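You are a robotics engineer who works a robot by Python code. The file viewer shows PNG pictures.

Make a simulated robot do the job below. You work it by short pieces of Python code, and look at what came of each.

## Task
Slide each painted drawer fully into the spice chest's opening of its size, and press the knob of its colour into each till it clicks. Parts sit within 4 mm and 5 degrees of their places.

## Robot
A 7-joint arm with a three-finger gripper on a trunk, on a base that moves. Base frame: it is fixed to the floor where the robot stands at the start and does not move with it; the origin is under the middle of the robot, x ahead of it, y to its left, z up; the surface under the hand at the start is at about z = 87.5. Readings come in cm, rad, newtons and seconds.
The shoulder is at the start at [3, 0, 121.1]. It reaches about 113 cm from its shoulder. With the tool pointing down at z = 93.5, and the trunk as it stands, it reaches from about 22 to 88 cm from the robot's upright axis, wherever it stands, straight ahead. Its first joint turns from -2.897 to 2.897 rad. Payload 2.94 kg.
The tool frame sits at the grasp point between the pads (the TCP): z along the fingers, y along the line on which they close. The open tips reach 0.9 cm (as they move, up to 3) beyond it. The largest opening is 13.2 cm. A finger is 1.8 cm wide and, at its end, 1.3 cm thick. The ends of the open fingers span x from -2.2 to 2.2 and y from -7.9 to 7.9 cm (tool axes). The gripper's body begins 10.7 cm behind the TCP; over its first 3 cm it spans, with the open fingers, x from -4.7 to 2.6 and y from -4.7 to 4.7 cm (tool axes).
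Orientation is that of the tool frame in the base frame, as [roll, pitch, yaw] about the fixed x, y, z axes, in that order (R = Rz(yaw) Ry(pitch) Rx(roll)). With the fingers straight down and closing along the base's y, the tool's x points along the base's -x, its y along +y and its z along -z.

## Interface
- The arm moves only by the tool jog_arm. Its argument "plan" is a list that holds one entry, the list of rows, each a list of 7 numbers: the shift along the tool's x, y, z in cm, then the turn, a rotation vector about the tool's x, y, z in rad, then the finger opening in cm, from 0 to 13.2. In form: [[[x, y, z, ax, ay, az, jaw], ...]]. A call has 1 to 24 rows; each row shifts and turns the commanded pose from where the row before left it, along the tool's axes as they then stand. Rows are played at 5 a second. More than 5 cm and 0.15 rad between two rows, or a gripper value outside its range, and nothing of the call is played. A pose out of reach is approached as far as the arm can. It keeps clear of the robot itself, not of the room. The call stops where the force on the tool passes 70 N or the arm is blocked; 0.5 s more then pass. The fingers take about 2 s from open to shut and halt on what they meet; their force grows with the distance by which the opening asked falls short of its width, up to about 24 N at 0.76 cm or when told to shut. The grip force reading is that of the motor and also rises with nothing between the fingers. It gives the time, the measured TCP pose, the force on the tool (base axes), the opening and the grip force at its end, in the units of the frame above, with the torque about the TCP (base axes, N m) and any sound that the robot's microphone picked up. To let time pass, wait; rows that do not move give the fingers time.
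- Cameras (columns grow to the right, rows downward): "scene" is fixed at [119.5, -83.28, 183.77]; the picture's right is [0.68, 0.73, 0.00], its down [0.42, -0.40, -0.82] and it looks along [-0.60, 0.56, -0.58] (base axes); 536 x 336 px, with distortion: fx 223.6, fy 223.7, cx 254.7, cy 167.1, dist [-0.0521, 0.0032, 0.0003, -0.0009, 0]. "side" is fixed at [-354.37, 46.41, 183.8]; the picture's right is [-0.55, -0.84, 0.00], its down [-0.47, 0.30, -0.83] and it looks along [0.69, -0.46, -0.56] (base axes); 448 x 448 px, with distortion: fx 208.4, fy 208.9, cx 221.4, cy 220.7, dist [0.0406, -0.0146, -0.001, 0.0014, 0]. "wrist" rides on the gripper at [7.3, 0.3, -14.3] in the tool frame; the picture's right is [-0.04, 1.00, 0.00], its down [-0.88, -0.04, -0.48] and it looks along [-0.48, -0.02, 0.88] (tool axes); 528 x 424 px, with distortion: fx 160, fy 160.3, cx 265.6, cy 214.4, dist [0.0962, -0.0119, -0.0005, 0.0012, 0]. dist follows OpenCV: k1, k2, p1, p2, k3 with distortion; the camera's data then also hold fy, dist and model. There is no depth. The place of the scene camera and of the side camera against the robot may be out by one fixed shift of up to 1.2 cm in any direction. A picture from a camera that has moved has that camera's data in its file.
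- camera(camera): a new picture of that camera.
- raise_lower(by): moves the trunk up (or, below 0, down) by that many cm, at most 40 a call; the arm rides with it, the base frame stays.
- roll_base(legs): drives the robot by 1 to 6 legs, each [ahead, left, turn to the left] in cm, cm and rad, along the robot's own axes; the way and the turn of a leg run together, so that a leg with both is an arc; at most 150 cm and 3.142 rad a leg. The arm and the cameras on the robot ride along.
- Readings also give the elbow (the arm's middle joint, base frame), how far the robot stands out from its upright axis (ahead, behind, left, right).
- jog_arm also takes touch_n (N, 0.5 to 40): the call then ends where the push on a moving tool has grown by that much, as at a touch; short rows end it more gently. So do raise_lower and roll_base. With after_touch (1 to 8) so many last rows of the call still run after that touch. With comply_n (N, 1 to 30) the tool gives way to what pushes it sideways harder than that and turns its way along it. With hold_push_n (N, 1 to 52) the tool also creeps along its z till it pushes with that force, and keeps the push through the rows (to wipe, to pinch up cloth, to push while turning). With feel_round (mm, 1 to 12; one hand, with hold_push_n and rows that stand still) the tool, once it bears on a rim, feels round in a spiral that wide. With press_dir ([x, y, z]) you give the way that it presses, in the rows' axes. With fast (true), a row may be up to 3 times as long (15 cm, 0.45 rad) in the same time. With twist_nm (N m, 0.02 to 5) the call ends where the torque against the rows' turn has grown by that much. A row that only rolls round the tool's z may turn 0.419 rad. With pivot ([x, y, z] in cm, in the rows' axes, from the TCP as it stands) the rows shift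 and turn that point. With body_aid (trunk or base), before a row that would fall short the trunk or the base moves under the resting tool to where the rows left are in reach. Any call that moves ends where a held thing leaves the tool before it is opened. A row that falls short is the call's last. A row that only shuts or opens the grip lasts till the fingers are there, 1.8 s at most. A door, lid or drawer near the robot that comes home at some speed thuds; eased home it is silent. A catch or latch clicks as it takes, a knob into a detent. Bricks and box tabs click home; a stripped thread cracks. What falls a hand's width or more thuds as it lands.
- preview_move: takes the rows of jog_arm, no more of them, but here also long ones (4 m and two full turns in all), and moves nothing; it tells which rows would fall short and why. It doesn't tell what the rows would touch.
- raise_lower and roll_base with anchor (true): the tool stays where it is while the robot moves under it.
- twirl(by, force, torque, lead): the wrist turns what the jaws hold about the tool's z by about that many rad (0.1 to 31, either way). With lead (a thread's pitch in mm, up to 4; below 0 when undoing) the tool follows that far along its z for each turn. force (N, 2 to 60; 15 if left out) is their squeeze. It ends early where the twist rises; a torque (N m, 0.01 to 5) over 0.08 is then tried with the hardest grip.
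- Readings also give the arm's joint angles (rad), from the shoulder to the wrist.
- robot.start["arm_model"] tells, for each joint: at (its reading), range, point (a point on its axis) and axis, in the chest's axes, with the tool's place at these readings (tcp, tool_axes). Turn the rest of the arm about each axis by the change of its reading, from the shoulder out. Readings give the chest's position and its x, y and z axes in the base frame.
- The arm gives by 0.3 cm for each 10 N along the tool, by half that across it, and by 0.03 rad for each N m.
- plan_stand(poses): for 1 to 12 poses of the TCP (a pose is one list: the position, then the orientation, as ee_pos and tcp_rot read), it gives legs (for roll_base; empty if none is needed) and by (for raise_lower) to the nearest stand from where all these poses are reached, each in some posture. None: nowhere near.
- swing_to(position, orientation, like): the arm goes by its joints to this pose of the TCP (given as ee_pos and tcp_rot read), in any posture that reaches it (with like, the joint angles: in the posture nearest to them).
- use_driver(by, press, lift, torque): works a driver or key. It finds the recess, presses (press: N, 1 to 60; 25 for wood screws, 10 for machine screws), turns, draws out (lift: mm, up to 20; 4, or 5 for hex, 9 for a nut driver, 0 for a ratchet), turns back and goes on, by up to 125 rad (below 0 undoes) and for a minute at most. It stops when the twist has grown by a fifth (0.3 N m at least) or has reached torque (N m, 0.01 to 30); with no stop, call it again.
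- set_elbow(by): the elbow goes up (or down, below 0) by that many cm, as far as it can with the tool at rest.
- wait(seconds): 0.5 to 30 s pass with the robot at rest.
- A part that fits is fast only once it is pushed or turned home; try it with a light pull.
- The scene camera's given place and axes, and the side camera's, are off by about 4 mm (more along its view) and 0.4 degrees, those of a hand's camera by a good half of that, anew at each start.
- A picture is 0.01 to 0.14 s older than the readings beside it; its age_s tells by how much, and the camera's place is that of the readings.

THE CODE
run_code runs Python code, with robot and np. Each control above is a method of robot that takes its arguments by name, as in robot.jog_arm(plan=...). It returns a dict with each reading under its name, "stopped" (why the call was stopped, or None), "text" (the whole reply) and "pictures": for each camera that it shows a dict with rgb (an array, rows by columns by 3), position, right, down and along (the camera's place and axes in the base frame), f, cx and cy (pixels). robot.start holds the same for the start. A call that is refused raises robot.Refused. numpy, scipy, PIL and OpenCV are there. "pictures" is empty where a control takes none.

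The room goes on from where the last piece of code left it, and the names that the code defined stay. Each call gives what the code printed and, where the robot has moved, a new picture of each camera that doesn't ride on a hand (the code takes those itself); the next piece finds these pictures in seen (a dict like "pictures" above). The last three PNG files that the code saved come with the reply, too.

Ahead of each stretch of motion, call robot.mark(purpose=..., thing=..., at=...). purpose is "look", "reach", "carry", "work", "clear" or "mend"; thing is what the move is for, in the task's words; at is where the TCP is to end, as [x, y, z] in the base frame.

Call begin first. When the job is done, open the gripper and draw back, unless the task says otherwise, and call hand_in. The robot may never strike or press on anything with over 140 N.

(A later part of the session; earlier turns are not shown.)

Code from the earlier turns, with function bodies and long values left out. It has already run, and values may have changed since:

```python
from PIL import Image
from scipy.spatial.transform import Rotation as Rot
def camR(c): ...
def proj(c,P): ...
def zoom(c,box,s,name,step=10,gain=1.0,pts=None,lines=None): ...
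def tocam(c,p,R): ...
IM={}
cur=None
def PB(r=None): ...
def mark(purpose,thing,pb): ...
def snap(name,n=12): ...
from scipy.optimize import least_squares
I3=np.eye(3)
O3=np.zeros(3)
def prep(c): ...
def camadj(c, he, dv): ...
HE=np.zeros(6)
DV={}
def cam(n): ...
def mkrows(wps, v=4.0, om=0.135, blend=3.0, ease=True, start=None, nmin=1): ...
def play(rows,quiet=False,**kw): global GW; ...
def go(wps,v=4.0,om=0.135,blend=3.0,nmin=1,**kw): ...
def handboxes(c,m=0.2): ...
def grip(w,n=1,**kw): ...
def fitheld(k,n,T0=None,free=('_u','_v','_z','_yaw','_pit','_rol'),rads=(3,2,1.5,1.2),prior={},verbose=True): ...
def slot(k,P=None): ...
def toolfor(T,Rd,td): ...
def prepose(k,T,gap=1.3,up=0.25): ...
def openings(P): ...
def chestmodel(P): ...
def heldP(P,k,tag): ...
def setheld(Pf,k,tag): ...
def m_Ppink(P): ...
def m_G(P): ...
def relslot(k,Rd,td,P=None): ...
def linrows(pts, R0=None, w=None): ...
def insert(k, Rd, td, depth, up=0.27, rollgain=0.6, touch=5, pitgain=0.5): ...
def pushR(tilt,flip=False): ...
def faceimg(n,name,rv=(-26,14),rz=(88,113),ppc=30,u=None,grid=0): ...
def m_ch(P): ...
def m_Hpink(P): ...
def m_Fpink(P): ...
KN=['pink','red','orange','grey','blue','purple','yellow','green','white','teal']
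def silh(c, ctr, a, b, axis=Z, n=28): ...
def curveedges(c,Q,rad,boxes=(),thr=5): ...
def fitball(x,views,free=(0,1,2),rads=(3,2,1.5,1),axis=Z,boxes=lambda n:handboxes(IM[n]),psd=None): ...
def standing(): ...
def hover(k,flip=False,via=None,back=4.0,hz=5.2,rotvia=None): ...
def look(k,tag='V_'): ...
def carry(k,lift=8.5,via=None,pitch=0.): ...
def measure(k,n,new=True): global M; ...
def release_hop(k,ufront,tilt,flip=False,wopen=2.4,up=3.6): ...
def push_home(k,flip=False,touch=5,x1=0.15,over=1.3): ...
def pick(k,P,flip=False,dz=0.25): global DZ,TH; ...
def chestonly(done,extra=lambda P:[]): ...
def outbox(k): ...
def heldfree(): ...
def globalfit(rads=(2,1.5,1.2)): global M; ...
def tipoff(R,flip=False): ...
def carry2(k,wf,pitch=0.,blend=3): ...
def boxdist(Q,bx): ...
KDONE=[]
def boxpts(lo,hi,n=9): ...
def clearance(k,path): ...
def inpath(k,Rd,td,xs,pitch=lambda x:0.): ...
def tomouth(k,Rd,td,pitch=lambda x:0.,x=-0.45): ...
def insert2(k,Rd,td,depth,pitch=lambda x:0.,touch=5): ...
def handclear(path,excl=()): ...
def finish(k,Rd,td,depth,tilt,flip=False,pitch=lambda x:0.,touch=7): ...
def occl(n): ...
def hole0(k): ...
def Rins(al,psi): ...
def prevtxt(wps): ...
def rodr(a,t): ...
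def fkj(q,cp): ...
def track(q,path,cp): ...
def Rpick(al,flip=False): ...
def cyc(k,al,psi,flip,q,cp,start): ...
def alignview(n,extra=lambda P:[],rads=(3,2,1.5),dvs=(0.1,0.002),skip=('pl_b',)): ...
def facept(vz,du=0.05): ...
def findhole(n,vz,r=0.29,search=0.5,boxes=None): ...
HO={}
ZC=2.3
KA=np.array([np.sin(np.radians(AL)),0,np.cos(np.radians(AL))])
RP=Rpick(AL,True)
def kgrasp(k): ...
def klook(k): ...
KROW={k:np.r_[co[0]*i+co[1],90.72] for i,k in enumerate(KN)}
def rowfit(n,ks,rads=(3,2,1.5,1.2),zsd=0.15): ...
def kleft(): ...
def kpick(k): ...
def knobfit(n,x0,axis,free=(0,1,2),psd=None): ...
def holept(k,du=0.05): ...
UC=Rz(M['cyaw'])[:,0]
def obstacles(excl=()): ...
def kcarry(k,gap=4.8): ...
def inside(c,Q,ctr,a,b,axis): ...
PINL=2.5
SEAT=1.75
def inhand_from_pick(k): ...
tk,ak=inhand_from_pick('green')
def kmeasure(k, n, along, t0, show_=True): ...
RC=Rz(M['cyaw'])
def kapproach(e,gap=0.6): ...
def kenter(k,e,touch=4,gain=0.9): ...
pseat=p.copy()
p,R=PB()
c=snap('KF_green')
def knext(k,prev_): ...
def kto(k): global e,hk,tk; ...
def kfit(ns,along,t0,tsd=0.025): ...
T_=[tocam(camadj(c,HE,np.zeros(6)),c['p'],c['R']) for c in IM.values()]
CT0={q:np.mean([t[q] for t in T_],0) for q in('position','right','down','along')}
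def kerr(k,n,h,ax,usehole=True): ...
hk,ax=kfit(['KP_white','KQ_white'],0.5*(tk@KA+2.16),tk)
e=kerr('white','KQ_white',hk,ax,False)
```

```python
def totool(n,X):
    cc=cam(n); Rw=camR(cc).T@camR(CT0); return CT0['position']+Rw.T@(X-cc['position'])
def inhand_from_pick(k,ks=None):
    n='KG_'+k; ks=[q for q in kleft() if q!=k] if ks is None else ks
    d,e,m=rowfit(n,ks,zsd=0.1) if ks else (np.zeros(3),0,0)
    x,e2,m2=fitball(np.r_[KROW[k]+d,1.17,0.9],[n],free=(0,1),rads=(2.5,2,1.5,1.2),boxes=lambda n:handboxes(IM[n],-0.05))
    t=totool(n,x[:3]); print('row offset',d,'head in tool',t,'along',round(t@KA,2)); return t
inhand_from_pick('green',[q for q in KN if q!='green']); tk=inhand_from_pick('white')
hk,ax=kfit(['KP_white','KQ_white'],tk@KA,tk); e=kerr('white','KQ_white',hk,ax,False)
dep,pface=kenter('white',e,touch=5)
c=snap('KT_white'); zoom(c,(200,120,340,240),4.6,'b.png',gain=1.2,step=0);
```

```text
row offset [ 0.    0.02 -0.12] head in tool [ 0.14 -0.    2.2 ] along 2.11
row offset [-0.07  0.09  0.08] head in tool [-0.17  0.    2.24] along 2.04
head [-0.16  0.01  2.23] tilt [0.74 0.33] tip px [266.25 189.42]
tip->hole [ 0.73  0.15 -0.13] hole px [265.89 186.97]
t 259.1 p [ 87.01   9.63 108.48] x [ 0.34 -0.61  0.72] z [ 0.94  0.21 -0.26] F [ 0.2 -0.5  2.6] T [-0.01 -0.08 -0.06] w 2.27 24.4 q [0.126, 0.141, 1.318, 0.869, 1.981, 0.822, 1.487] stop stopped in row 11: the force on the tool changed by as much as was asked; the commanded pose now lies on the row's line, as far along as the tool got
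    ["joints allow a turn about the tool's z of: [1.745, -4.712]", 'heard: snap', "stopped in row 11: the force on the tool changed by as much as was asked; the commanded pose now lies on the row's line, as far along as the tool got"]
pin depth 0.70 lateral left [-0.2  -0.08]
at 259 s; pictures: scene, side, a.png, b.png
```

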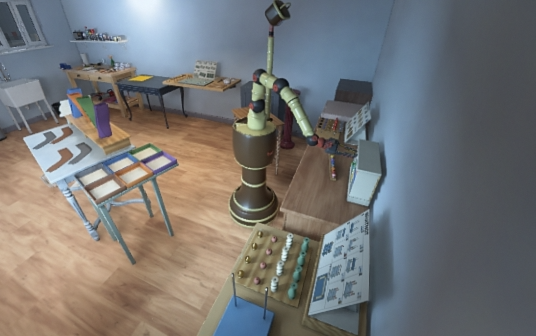

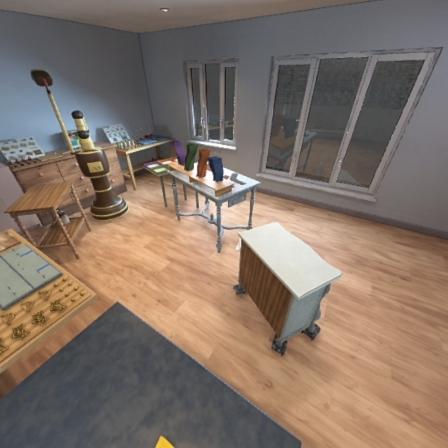

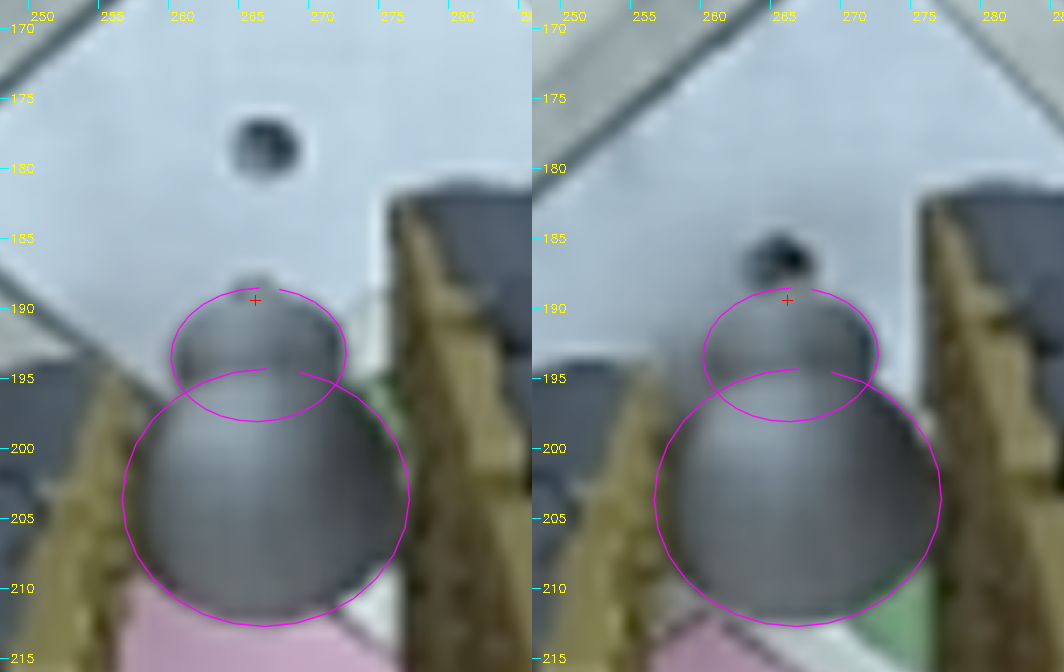

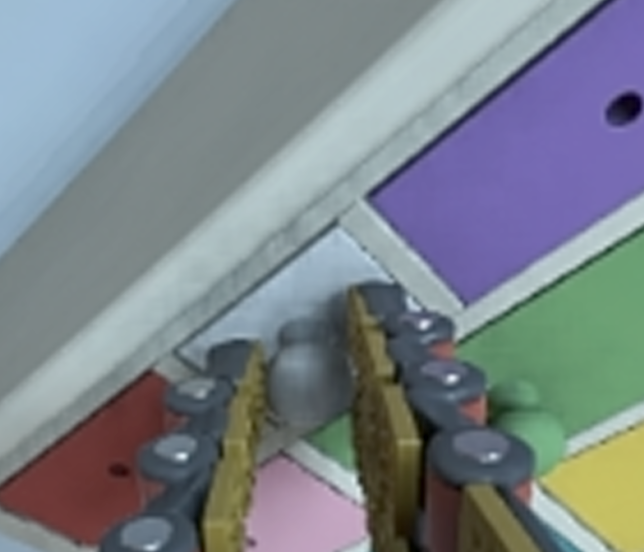

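```python
def kpick(k):
    n='KV_'+k; d,e,m=rowfit(n,kleft(),zsd=0.1)
    X=KROW[k]+d; t=totool(n,X); p,R=PB()
    g=p+R@(t-np.array([0,0.0,ZC]))      # relative move, from the picture alone
    g[2]=0.5*(g[2]+(KROW[k]-ZC*RP[:,2])[2])
    go([(g+[0,0,1.2],RP,3.6),(g,RP,3.6)],v=1.6,blend=0.5,quiet=True)
    grip(0); return snap('KG_'+k)
def kto(k):
    global tk,e,hk,ax
    kpick(k); assert 2.1<cur['grip_width']<2.45
    tk=inhand_from_pick(k); al=0.7*tk@KA+0.3*2.1
    kcarry(k,gap=4.2)
    hk,ax=kfit(['KP_'+k],al,tk); e=kerr(k,'KP_'+k,hk,ax)
    if np.hypot(*e[1:])<0.9 and e[0]>1.0:
        kapproach(e); snap('KQ_'+k); hk,ax=kfit(['KP_'+k,'KQ_'+k],al,hk); e=kerr(k,'KQ_'+k,hk,ax,False)
    zoom(IM[list(IM)[-1]],(100,40,430,330),2.6,'b.png',step=20,gain=1.1)
KDONE.append('white'); knext('purple','white'); Image.open('a.png').save('c.png'); kto('purple')
```

```text
{'knob yellow': 1.6, 'knob blue': 2.9, 'strip': 4.0, 'set green': 4.7}
t 265.7 p [76.31 27.29 96.7 ] x [-0.14  0.93 -0.34] z [ 0.05 -0.34 -0.94] F [-0.4  0.5  0.4] T [ 0.01 -0.03  0.02] w 3.64 0.1 q [-0.445, 0.271, 1.002, 0.99, -0.456, 0.881, 1.735] stop None
    ["joints allow a turn about the tool's z of: [1.222, -4.712]"]
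row offset [ 0.03  0.13 -0.05] own offset [ 0.01 -0.  ] 0.2 28
t 267.9 p [76.61 27.54 92.95] x [-0.14  0.93 -0.34] z [ 0.05 -0.34 -0.94] F [ 0.1  0.2 -0.3] T [-0.03  0.01  0.01] w 2.22 23.5 q [-0.45, 0.337, 1.011, 0.958, -0.471, 0.843, 1.766] stop None
    ['mean force: [0.15, -0.09, -0.07]', "joints allow a turn about the tool's z of: [1.222, -4.887]"]
row offset [-0.01  0.19  0.03] head in tool [-0.09  0.01  2.38] along 2.21
{'cornice': 1.9, 'chest': 2.8, 'knob yellow': 3.7, 'knob blue': 4.2}
t 274.2 p [ 84.38   1.05 108.34] x [ 0.34 -0.6   0.72] z [ 0.94  0.22 -0.26] F [-0.5 -0.2  0.5] T [-0.05  0.01  0.01] w 2.22 23.8 q [0.272, 0.297, 1.115, 0.934, 1.855, 0.935, 1.515] stop None
    ["joints allow a turn about the tool's z of: [1.571, -4.712]"]
head [-0.03 -0.01  2.33] tilt [-0.17 -0.79] tip px [266.34 188.46]
hole seen [-0.04 -0.03]
tip->hole [1.82 0.02 0.01] hole px [265.95 179.54]
t 275.7 p [ 85.76   1.1  108.37] x [ 0.34 -0.61  0.72] z [ 0.94  0.22 -0.26] F [ 0.   0.5 -0.2] T [ 0.01 -0.03  0.  ] w 2.22 24.4 q [0.257, 0.326, 1.094, 0.911, 1.859, 0.922, 1.527] stop None
    ["joints allow a turn about the tool's z of: [1.571, -4.712]"]
head [-0.04 -0.01  2.33] tilt [-0.1  -0.24] tip px [266.33 188.35]
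tip->hole [ 0.52 -0.11 -0.06] hole px [267.2  185.47]
at 276 s; pictures: scene, side, c.png, a.png, b.png
```

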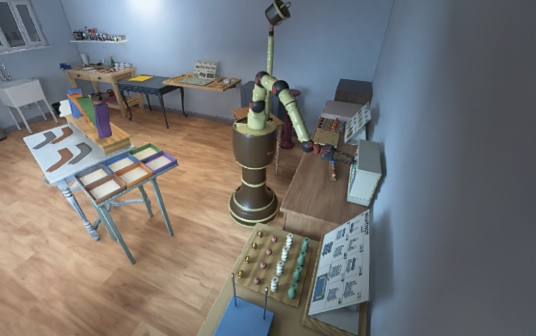

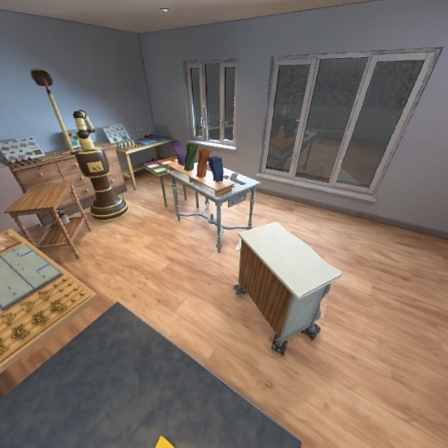

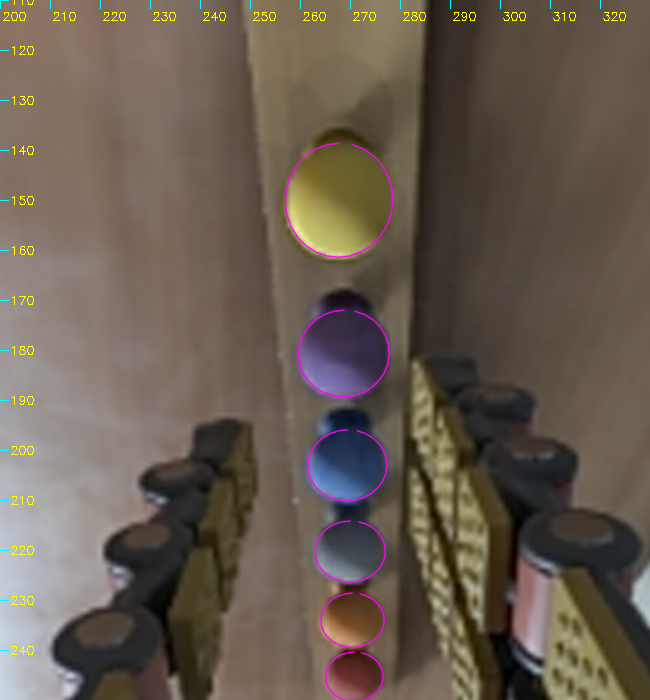

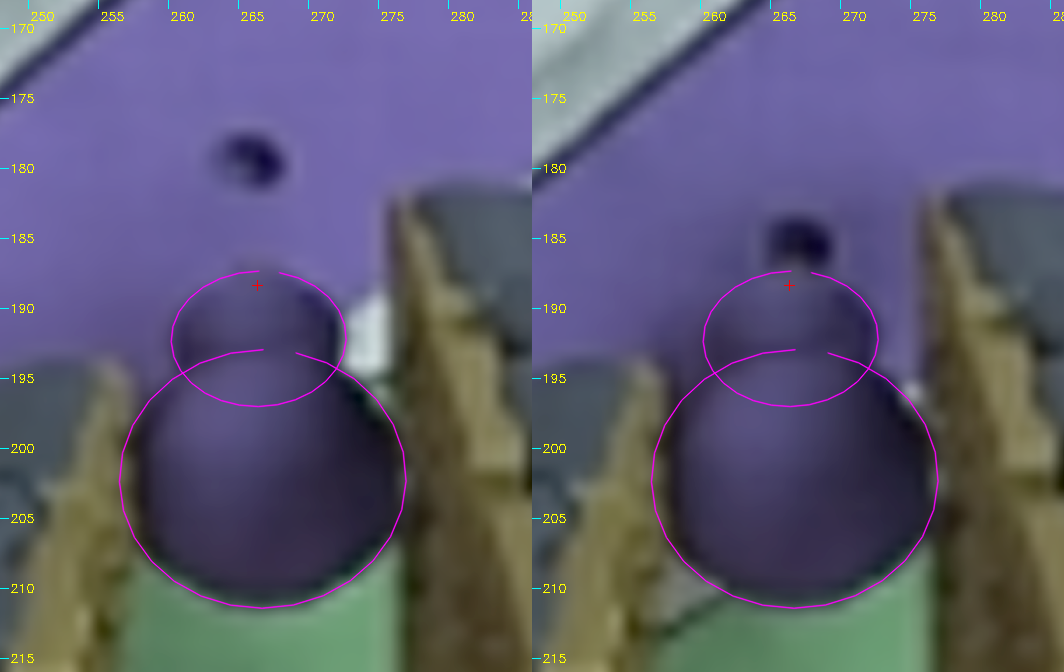

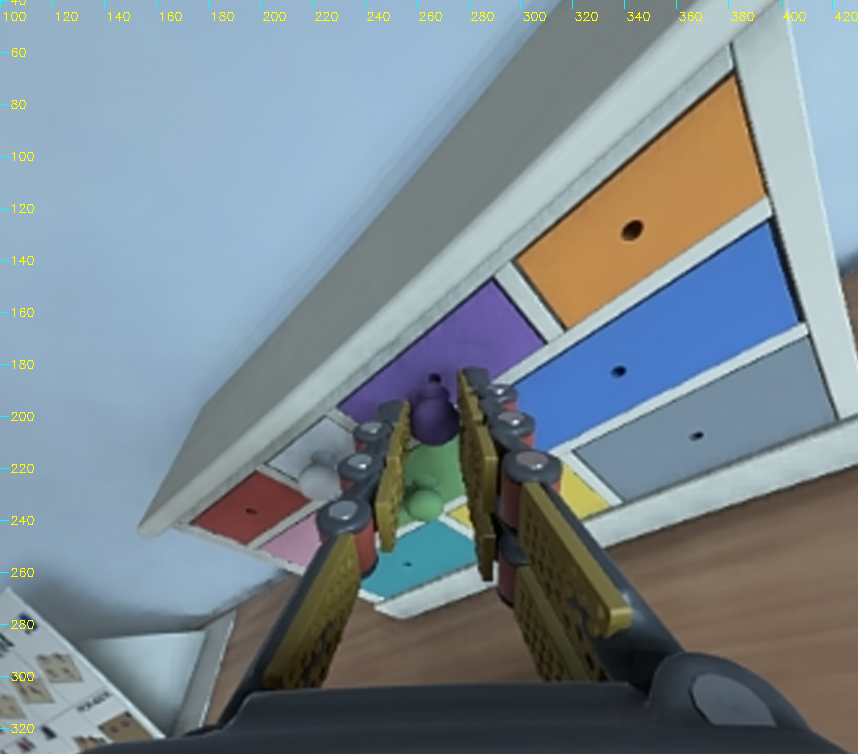

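```python
def kpress(k,gain=0.75):
    dep,pf=kenter(k,e,touch=5,gain=gain); snap('KT_'+k); ok='snap' in cur['text']
    if not ok: zoom(IM['KT_'+k],(236,160,298,220),12,'a.png',gain=1.3,step=5); print('NO SNAP')
    return ok
def kstep(k,nxt):
    if kpress(k):
        KDONE.append(k)
        if nxt: knext(nxt,k); Image.open('a.png').save('c.png'); kto(nxt)
kstep('purple','blue')
```

```text
t 277.1 p [ 85.9    1.2  108.22] x [ 0.34 -0.61  0.72] z [ 0.94  0.22 -0.26] F [-0.9 -0.5 -0.5] T [0.04 0.01 0.02] w 2.22 23.7 q [0.253, 0.337, 1.089, 0.906, 1.859, 0.918, 1.529] stop stopped in row 4: the force on the tool changed by as much as was asked; the commanded pose now lies on the row's line, as far along as the tool got
    ["joints allow a turn about the tool's z of: [1.571, -4.887]", "stopped in row 4: the force on the tool changed by as much as was asked; the commanded pose now lies on the row's line, as far along as the tool got"]
pin depth -0.39 lateral left [-0.21  0.09]
NO SNAP
at 277 s; pictures: scene, side, a.png
```

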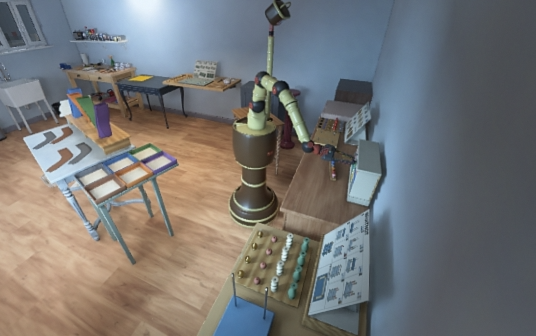

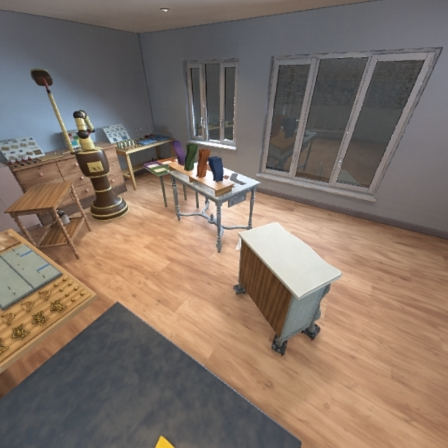

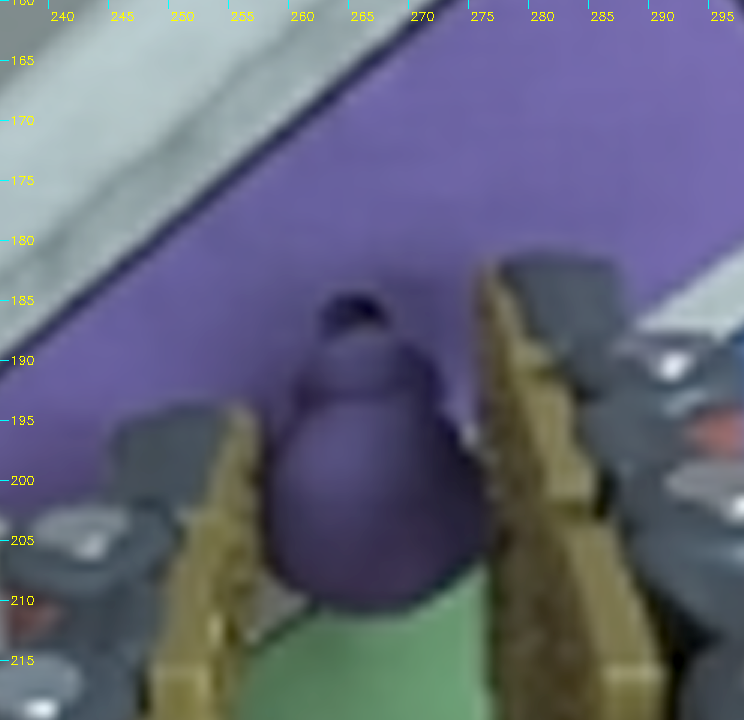

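```python
for n in('KQ_purple','KT_purple'): e=kerr('purple',n,hk,ax,False); print(DV[n])
for k,h_ in(('white',np.array([-0.16,0.01,2.23])),('green',np.array([0.14,0.0,2.2]))):
    for n in('KQ_','KT_'): kerr(k,n+k,h_,KA,False)
hk2,ax2=kfit(['KT_purple'],hk@KA,hk)
print(cur['text'])
```

```text
tip->hole [ 0.52 -0.11 -0.06] hole px [267.2  185.47]
[ 0.09  0.04  0.1  -0.   -0.   -0.  ]
tip->hole [ 0.26 -0.03  0.09] hole px [265.96 186.48]
[ 0.12 -0.06  0.1  -0.   -0.   -0.  ]
tip->hole [ 0.73  0.17 -0.1 ] hole px [265.89 186.97]
tip->hole [-0.69  0.   -0.05] hole px [266.89 193.38]
tip->hole [ 0.67 -0.04 -0.21] hole px [267.54 184.62]
tip->hole [-0.71 -0.11 -0.05] hole px [267.41 190.71]
head [-0.08  0.02  2.34] tilt [0.18 0.36] tip px [266.45 188.42]
time_s: 277.1
ee_pos: [77.73, 36.58, 108.22]
tcp_rot: [-1.952, -0.802, -0.632]
wrist_force: [-0.6, -0.8, -0.5]
ft_torque: [0.03, 0.02, 0.02]
grip_width: 2.22
gripper_force: 23.7
joint angles: [0.253, 0.337, 1.089, 0.906, 1.859, 0.918, 1.529]
elbow: [24.98, 28.87, 141.32]
joints allow a turn about the tool's z of: [1.571, -4.887]
trunk travel left (down, up): [-27.2, 26.8]
robot x, y, heading: [-7.52, 36.46, 0.003]
stands out: [89.2, 29.8, 29.6, 27.0]
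chest position: [-6.55, 36.25, 120.7]
chest axes: [[1.0, 0.0041, -0.0055], [-0.0041, 1.0, 0.0002], [0.0055, -0.0002, 1.0]]
stopped in row 4: the force on the tool changed by as much as was asked; the commanded pose now lies on the row's line, as far along as the tool got
at 277 s; pictures: a.png
```

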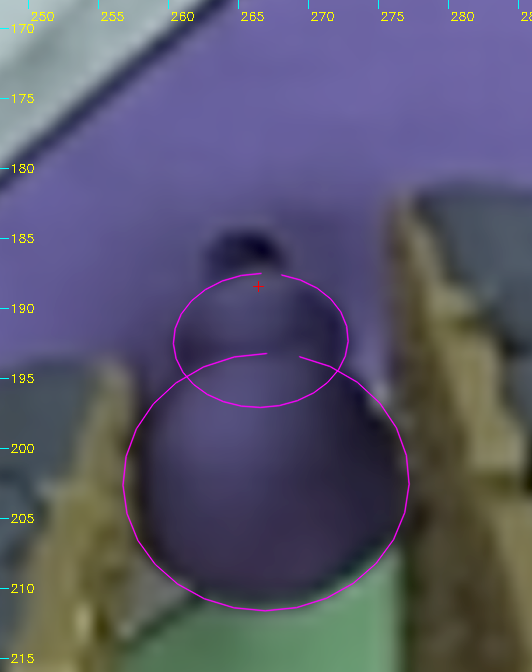

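```python
def kfeel(k,force=12,rad=3):
    p,R=PB(); mark('work',k+' knob',p+0.95*UC)
    r=play([[0,0,0,0,0,0,0.]]*3,hold_push_n=force,feel_round=rad,press_dir=[float(x) for x in R.T@UC]); print('went',RC.T@(PB()[0]-p))
    snap('KT_'+k); kerr(k,'KT_'+k,hk,ax,False); zoom(IM['KT_'+k],(236,160,298,220),10,'a.png',gain=1.3,step=5)
    return 'snap' in r['text']
print(kfeel('purple'))
```

```text
t 283.7 p [ 87.12   1.01 108.53] x [ 0.35 -0.6   0.72] z [ 0.94  0.24 -0.26] F [-5.5  0.2 -1.6] T [-0.07 -0.    0.11] w 2.22 23.7 q [0.25, 0.386, 1.045, 0.88, 1.829, 0.929, 1.56] stop stopped in row 3: it sank and bears again, or is held from two sides; the commanded pose is now the measured one
    ['mean force: [-6.69, -2.22, -0.23]', "joints allow a turn about the tool's z of: [1.571, -4.887]", 'the tool went since the first touch: [1.08, 0.39, 0.19]', 'heard: snap', 'stopped in row 3: it sank and bears again, or is held from two sides; the commanded pose is now the measured one']
went [ 1.22 -0.19  0.31]
tip->hole [-0.91 -0.07 -0.17] hole px [267.66 193.75]
True
at 284 s; pictures: scene, side, a.png
```

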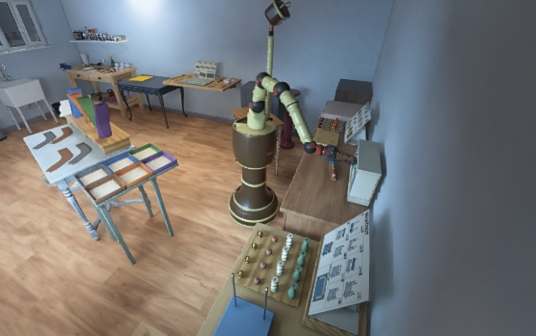

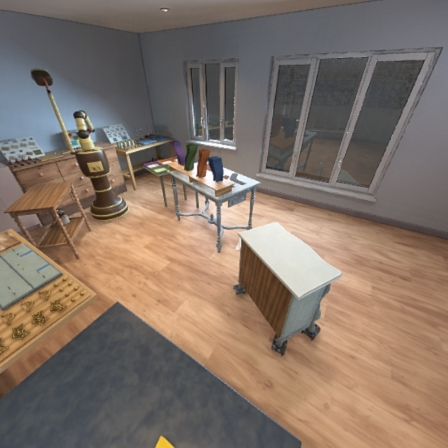

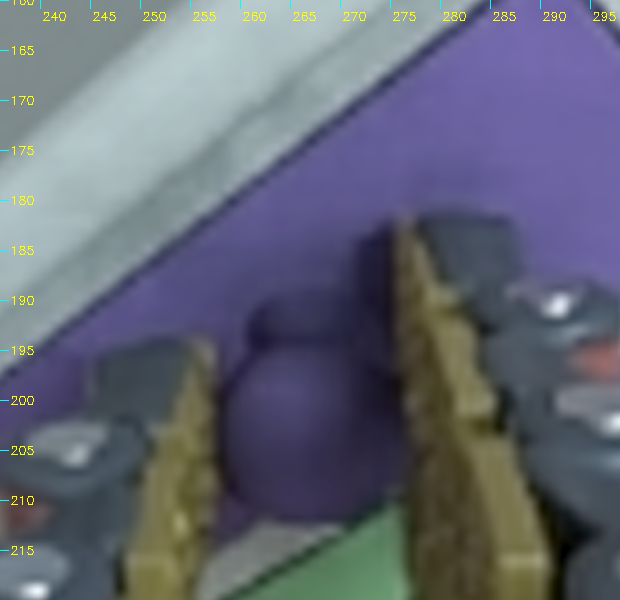

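```python
PINL=2.7
def kenter(k,e,touch=4,gain=0.9):
    p,R=PB(); lat=RC@(e*[0,1,1])*gain; g=e[0]
    mark('work',k+' knob',p+lat+(g+0.95)*UC)
    xs=[g*0.35,g-0.12]+list(np.arange(g+0.02,g+1.35,0.13))
    r=play(linrows([(p+lat*(0.8 if i==0 else 1)+x*UC,None) for i,x in enumerate(xs)]),touch_n=touch)
    d=RC.T@(PB()[0]-p); print('pin depth %.2f'%(d[0]-g)); return d[0]-g,p+g*UC
def kapproach(e,gap=0.45):
    p,R=PB(); d=RC@(e*[1,.8,.8]-[gap,0,0]); lat=RC@(e*[0,.8,.8]); fw=d-lat
    play(linrows([(p+lat*0.8+fw*0.4,None),(p+lat+fw*0.8,None),(p+d,None)]))
KDONE.append('purple'); knext('blue','purple'); Image.open('a.png').save('c.png'); kto('blue')
```

```text
{'knob grey': 2.9, 'set green': 4.0, 'strip': 4.0, 'set white': 4.1}
t 291.7 p [77.31 23.45 96.45] x [-0.14  0.93 -0.34] z [ 0.05 -0.34 -0.94] F [ 0.6  0.7 -0.6] T [-0.02  0.03  0.01] w 3.59 0.0 q [-0.387, 0.335, 0.89, 1.047, -0.464, 0.85, 1.696] stop None
    ["joints allow a turn about the tool's z of: [1.396, -4.712]"]
row offset [ 0.13  0.13 -0.13] own offset [-0.    0.02] 0.15 28
t 294.6 p [77.24 23.48 92.85] x [-0.15  0.93 -0.34] z [ 0.05 -0.34 -0.94] F [ 0.3 -0.3  0.5] T [ 0.02 -0.01  0.  ] w 2.22 24.4 q [-0.386, 0.387, 0.908, 1.028, -0.485, 0.808, 1.716] stop None
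    ['mean force: [-0.07, -0.1, 0.11]', "joints allow a turn about the tool's z of: [1.396, -4.712]"]
row offset [ 0.22  0.03 -0.03] head in tool [ 0.14 -0.01  2.27] along 2.18
{'chest': 2.8, 'knob grey': 3.7, 'knob orange': 4.2, 'set green': 4.3}
t 301.6 p [ 84.41  -5.51 102.49] x [ 0.34 -0.61  0.72] z [ 0.94  0.22 -0.26] F [-0.2 -0.2 -0.2] T [-0.01 -0.02 -0.03] w 2.22 23.9 q [0.344, 0.574, 0.922, 0.892, 1.822, 0.995, 1.484] stop None
    ["joints allow a turn about the tool's z of: [1.571, -4.712]"]
head [ 0.15 -0.01  2.24] tilt [-0.98 -0.24] tip px [266.51 186.1 ]
hole seen [-0.02 -0.03]
tip->hole [1.54 0.12 0.03] hole px [265.46 178.91]
t 302.7 p [ 85.55  -5.2  102.58] x [ 0.34 -0.61  0.72] z [ 0.94  0.22 -0.26] F [0.4 0.  0.7] T [0.   0.03 0.  ] w 2.22 23.7 q [0.33, 0.578, 0.948, 0.836, 1.817, 0.979, 1.511] stop None
    ["joints allow a turn about the tool's z of: [1.571, -4.887]"]
head [ 0.15 -0.02  2.23] tilt [-1.2  -0.03] tip px [266.56 186.02]
tip->hole [ 0.38 -0.04 -0.07] hole px [267.17 184.26]
at 303 s; pictures: scene, side, c.png, a.png, b.png
```

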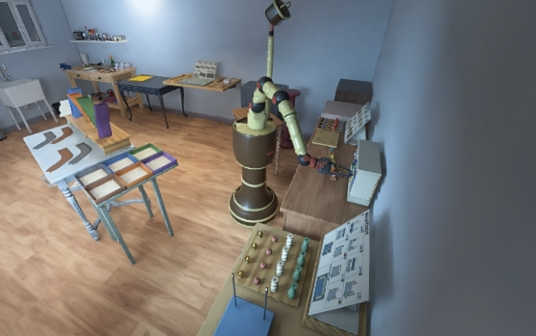

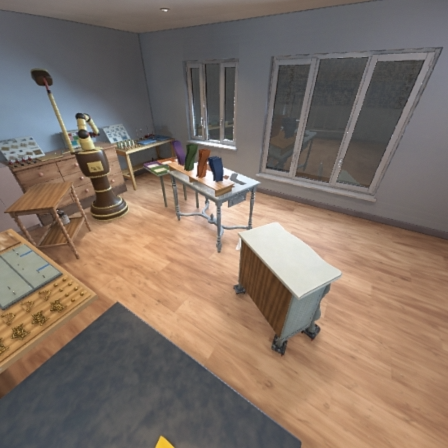

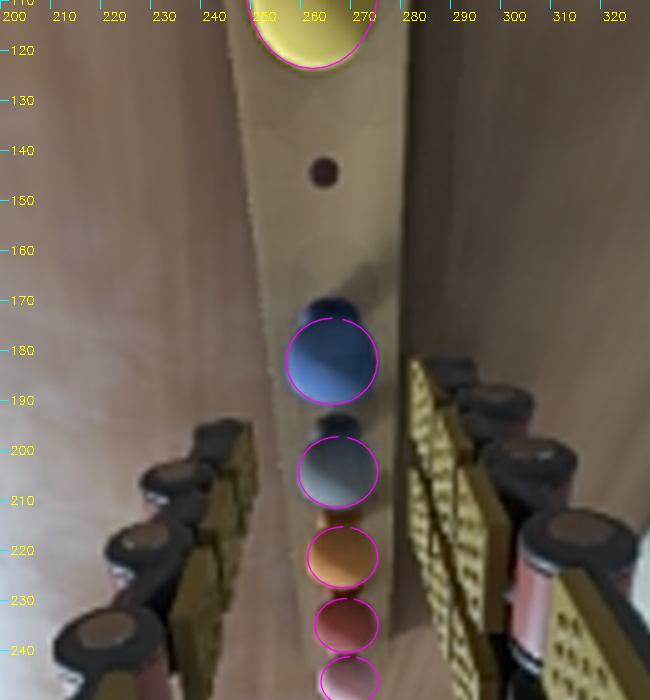

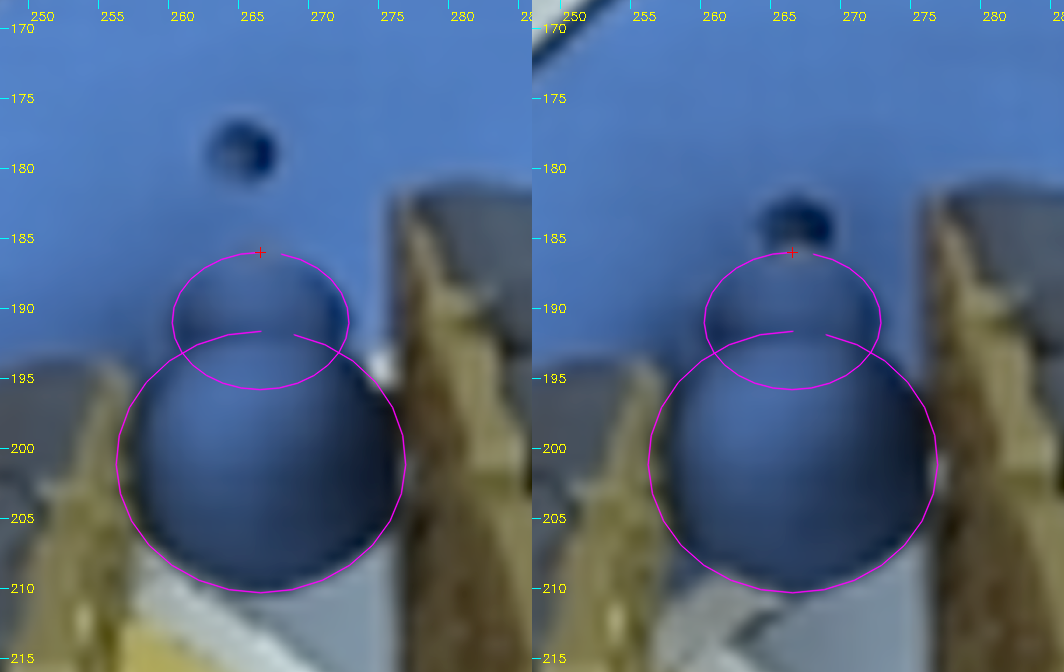

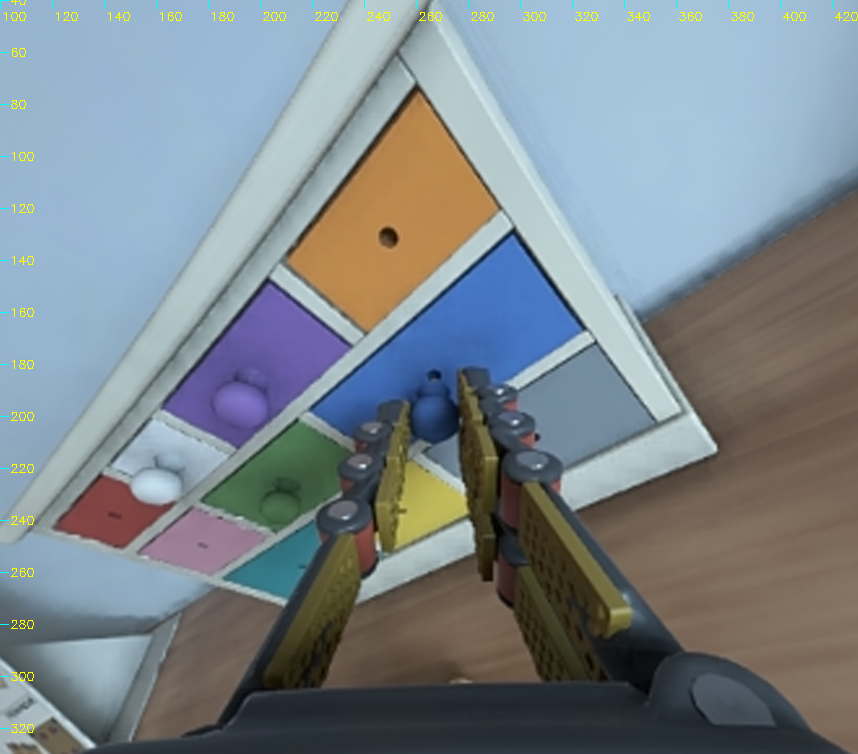

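```python
def kerr(k,n,h,ax,usehole=True):
    c=IM[n]; alignview(n,lambda P:[(c['R'],c['p'],[-1.5,-1.5,0.8],[2,1.5,5.2])]+[(I3,holept(q),[-2.8,-1.3,-1.3],[0,1.3,1.3]) for q in KDONE])
    cc=cam(n); Rw=camR(cc).T@camR(CT0); tip=cc['position']+Rw@(h+PINL*ax-CT0['position'])
    o=findhole(n,HO[k],boxes=[]) if usehole else None
    if o and 0.28<o[2]<0.42 and np.hypot(*(np.array(o[:2])-HO[k]))<0.2: print('hole seen',np.array(o[:2])-HO[k]); HO[k]=np.array(o[:2])+[0.02,0.025]
    e=RC.T@(holept(k)-tip); print('tip->hole',e,'hole px',proj(cc,holept(k))); return e
def kstep(k,nxt,gain=0.7):
    ok=kpress(k,gain)
    if not ok:
        e2=kerr(k,'KT_'+k,hk,ax,False)
        if np.hypot(*e2[1:])<0.3 and e2[0]<0.2: ok=kfeel(k)
    if ok:
        KDONE.append(k)
        if nxt: knext(nxt,k); Image.open('a.png').save('c.png'); kto(nxt)
e=e+[0,0.02,0.025]
kstep('blue','orange')
```

```text
t 305.7 p [ 86.77  -5.27 102.55] x [ 0.34 -0.61  0.72] z [ 0.94  0.22 -0.26] F [-0.3 -2.2  2.5] T [ 0.03  0.02 -0.08] w 2.22 23.3 q [0.318, 0.607, 0.923, 0.815, 1.819, 0.965, 1.527] stop stopped in row 13: the force on the tool changed by as much as was asked; the commanded pose now lies on the row's line, as far along as the tool got
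    ["joints allow a turn about the tool's z of: [1.571, -4.887]", 'heard: snap', "stopped in row 13: the force on the tool changed by as much as was asked; the commanded pose now lies on the row's line, as far along as the tool got"]
pin depth 0.84
{'knob grey': 1.6, 'knob red': 2.9, 'strip': 4.0, 'set green': 4.0}
t 313.7 p [78.36 15.32 96.61] x [-0.15  0.93 -0.34] z [ 0.05 -0.33 -0.94] F [-0.3  0.3 -0.7] T [ 0.01  0.   -0.01] w 3.61 0.1 q [-0.264, 0.41, 0.817, 1.023, -0.447, 0.831, 1.553] stop None
    ["joints allow a turn about the tool's z of: [1.396, -4.538]"]
row offset [0.06 0.17 0.  ] own offset [-0.    0.01] 0.12 27
t 315.9 p [78.28 15.67 92.84] x [-0.15  0.93 -0.34] z [ 0.05 -0.34 -0.94] F [0.5 0.1 0.2] T [-0.05  0.01  0.03] w 2.23 23.6 q [-0.269, 0.443, 0.862, 0.991, -0.48, 0.791, 1.597] stop None
    ['mean force: [0.0, -0.31, 0.1]', "joints allow a turn about the tool's z of: [1.396, -4.538]"]
row offset [0.04 0.13 0.09] head in tool [-0.01  0.02  2.25] along 2.11
{'cornice': 1.9, 'chest': 2.8, 'set blue': 3.0, 'knob grey': 3.6}
t 322.6 p [ 84.12  -8.48 108.35] x [ 0.33 -0.61  0.72] z [ 0.94  0.21 -0.26] F [ 0.6  0.3 -0.5] T [ 0.02 -0.03 -0.01] w 2.23 24.2 q [0.377, 0.532, 0.855, 0.911, 1.751, 0.995, 1.587] stop None
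    ["joints allow a turn about the tool's z of: [1.396, -4.887]"]
head [0.04 0.01 2.22] tilt [-1.67 -0.75] tip px [267.02 187.14]
hole seen [-0.01 -0.02]
tip->hole [ 1.71  0.14 -0.04] hole px [266.17 179.65]
t 324.3 p [ 85.5   -8.3  108.39] x [ 0.33 -0.61  0.72] z [ 0.94  0.21 -0.26] F [-0.8  1.  -0.4] T [0.   0.01 0.02] w 2.23 23.7 q [0.361, 0.555, 0.85, 0.873, 1.747, 0.981, 1.609] stop None
    ["joints allow a turn about the tool's z of: [1.396, -4.887]"]
head [0.04 0.01 2.22] tilt [-1.92 -0.25] tip px [267.09 187.01]
tip->hole [ 0.47  0.06 -0.1 ] hole px [267.17 185.38]
at 324 s; pictures: scene, side, c.png, a.png, b.png
```

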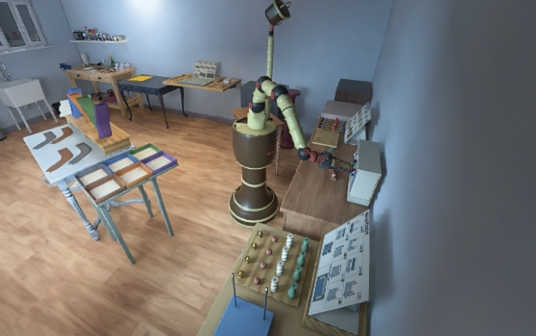

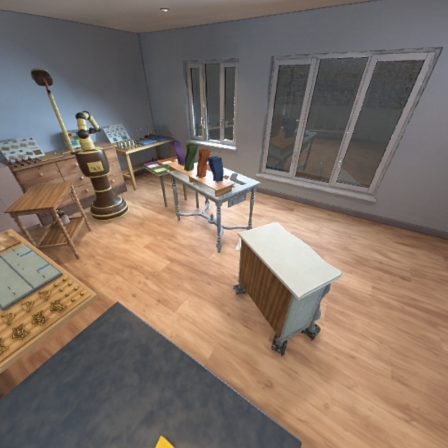

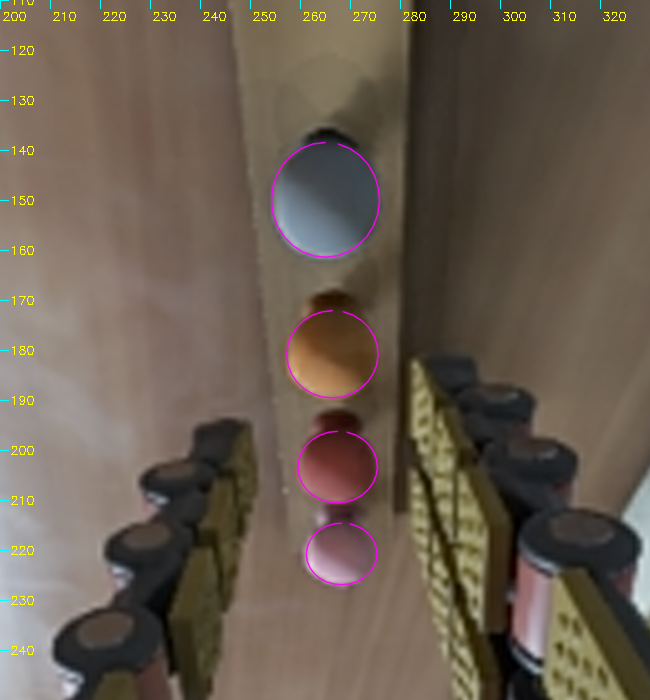

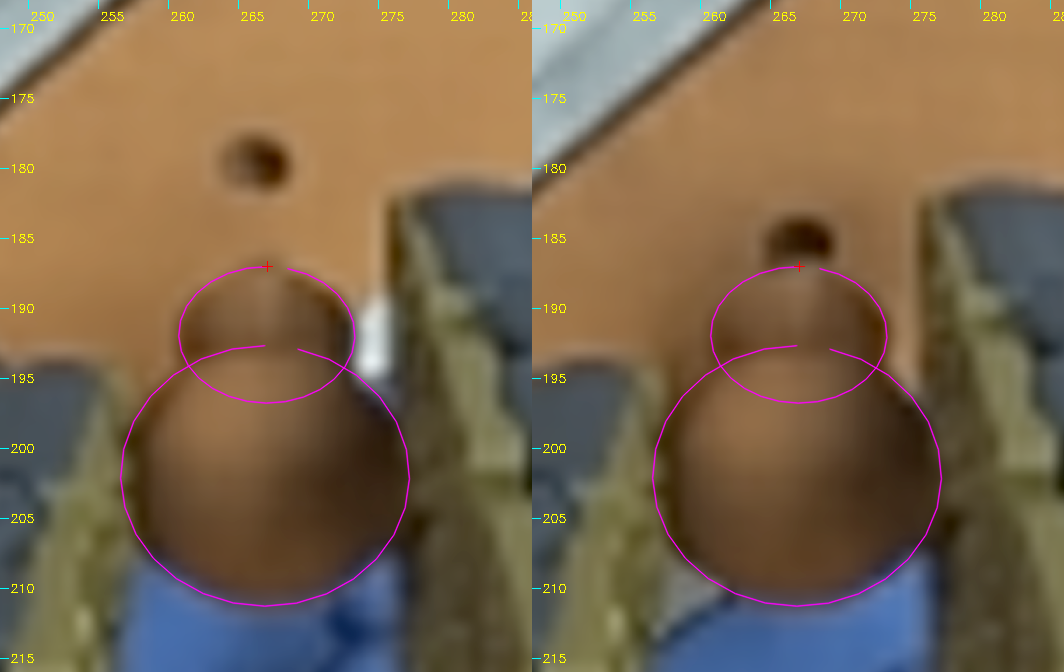

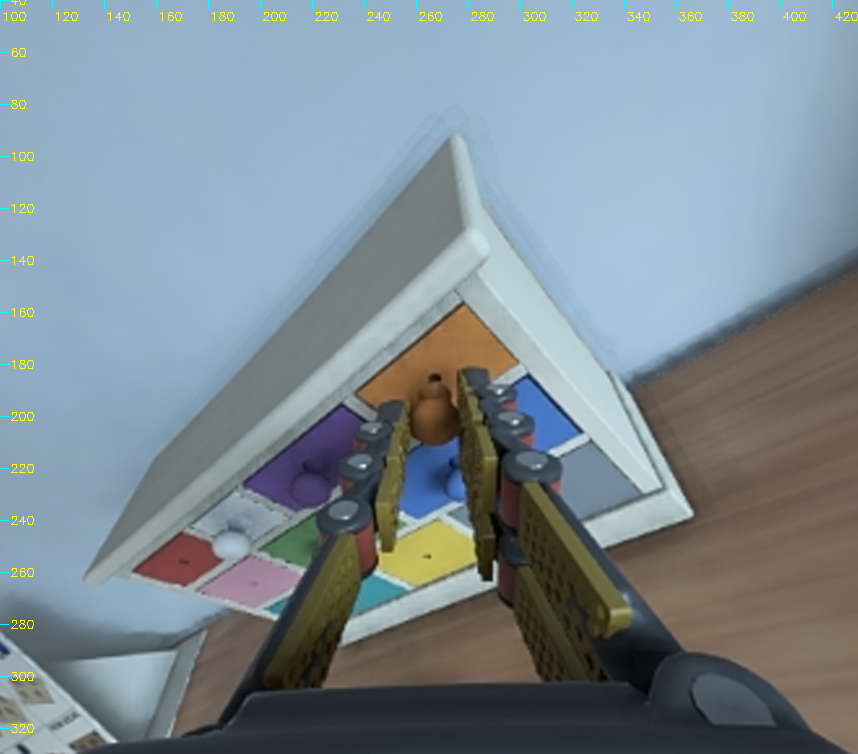

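```python
print(KDONE, e, KROW, HO)
print(PB())
```

```text
['green', 'white', 'purple', 'blue'] [ 0.47  0.06 -0.1 ] {'pink': array([79.69,  6.86, 90.72]), 'red': array([79.07, 10.81, 90.72]), 'orange': array([78.45, 14.76, 90.72]), 'grey': array([77.84, 18.71, 90.72]), 'blue': array([77.22, 22.67, 90.72]), 'purple': array([76.6 , 26.62, 90.72]), 'yellow': array([75.99, 30.57, 90.72]), 'green': array([75.37, 34.52, 90.72]), 'white': array([74.75, 38.47, 90.72]), 'teal': array([74.14, 42.42, 90.72])} {'pink': array([ 18.28, 102.08]), 'white': array([ 10.22, 107.77]), 'red': array([ 18.25, 107.79]), 'orange': array([ -7.89, 107.79]), 'purple': array([  1.6 , 107.76]), 'grey': array([-6.08, 94.97]), 'teal': array([16.2 , 94.97]), 'blue': array([ -4.97, 102.05]), 'yellow': array([ 4.51, 94.97]), 'green': array([  7.57, 102.08])}
(array([ 85.5 ,  -8.3 , 108.39]), array([[ 0.33, -0.  ,  0.94],
       [-0.61, -0.76,  0.21],
       [ 0.72, -0.64, -0.26]]))
at 324 s; pictures: none, as the robot has not moved
```

```python
kstep('orange','red'); print(KDONE,e)
```

```text
t 327.2 p [ 86.94  -8.09 108.37] x [ 0.33 -0.61  0.72] z [ 0.94  0.22 -0.25] F [-1.6  0.8 -0.3] T [-0.01 -0.05  0.04] w 2.23 24.6 q [0.347, 0.583, 0.831, 0.852, 1.749, 0.969, 1.621] stop stopped in row 12: the force on the tool changed by as much as was asked; the commanded pose now lies on the row's line, as far along as the tool got
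    ["joints allow a turn about the tool's z of: [1.396, -4.887]", 'heard: snap', "stopped in row 12: the force on the tool changed by as much as was asked; the commanded pose now lies on the row's line, as far along as the tool got"]
pin depth 0.97
{'knob pink': 2.9, 'set blue': 3.8, 'strip': 4.0, 'set purple': 4.1}
t 334.7 p [78.95 11.64 96.5 ] x [-0.14  0.93 -0.34] z [ 0.05 -0.34 -0.94] F [ 0.5 -0.9  0. ] T [ 0.01  0.   -0.01] w 3.63 0.0 q [-0.213, 0.454, 0.778, 1.004, -0.447, 0.831, 1.506] stop None
    ["joints allow a turn about the tool's z of: [1.571, -4.538]"]
row offset [ 0.07  0.05 -0.1 ] own offset [-0.05  0.01] 0.17 27
t 336.8 p [78.93 11.55 92.69] x [-0.14  0.93 -0.35] z [ 0.06 -0.34 -0.94] F [-0.8 -0.2  0.7] T [-0.01  0.02  0.01] w 2.24 23.3 q [-0.213, 0.489, 0.826, 0.97, -0.478, 0.775, 1.539] stop None
    ['mean force: [0.04, 0.01, -0.03]', "joints allow a turn about the tool's z of: [1.571, -4.538]"]
row offset [ 0.09  0.03 -0.05] head in tool [-0.03  0.    2.04] along 1.91
{'cornice': 1.9, 'chest': 2.8, 'set white': 3.9, 'knob pink': 4.3}
t 344.5 p [ 84.58  17.89 108.46] x [ 0.34 -0.61  0.72] z [ 0.94  0.22 -0.27] F [ 0.1 -0.5  0.4] T [ 0.01 -0.    0.02] w 2.24 23.8 q [0.019, 0.042, 1.253, 1.164, 2.185, 0.822, 1.293] stop None
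    ["joints allow a turn about the tool's z of: [1.745, -4.363]"]
head [-0.04 -0.01  2.1 ] tilt [-0.62 -0.59] tip px [266.51 188.01]
hole seen [-0.05 -0.01]
tip->hole [ 1.63 -0.19  0.  ] hole px [267.26 179.09]
t 345.5 p [ 85.92  17.7  108.42] x [ 0.34 -0.61  0.72] z [ 0.94  0.22 -0.27] F [ 0.1  0.6 -0.4] T [-0.    0.01 -0.02] w 2.24 24.1 q [0.012, 0.072, 1.236, 1.138, 2.183, 0.81, 1.304] stop None
    ["joints allow a turn about the tool's z of: [1.745, -4.538]"]
head [-0.04 -0.    2.1 ] tilt [-0.42 -0.16] tip px [266.46 187.91]
tip->hole [ 0.43 -0.05 -0.06] hole px [267.02 185.79]
['green', 'white', 'purple', 'blue', 'orange'] [ 0.43 -0.05 -0.06]
at 345 s; pictures: scene, side, c.png, a.png, b.png
```

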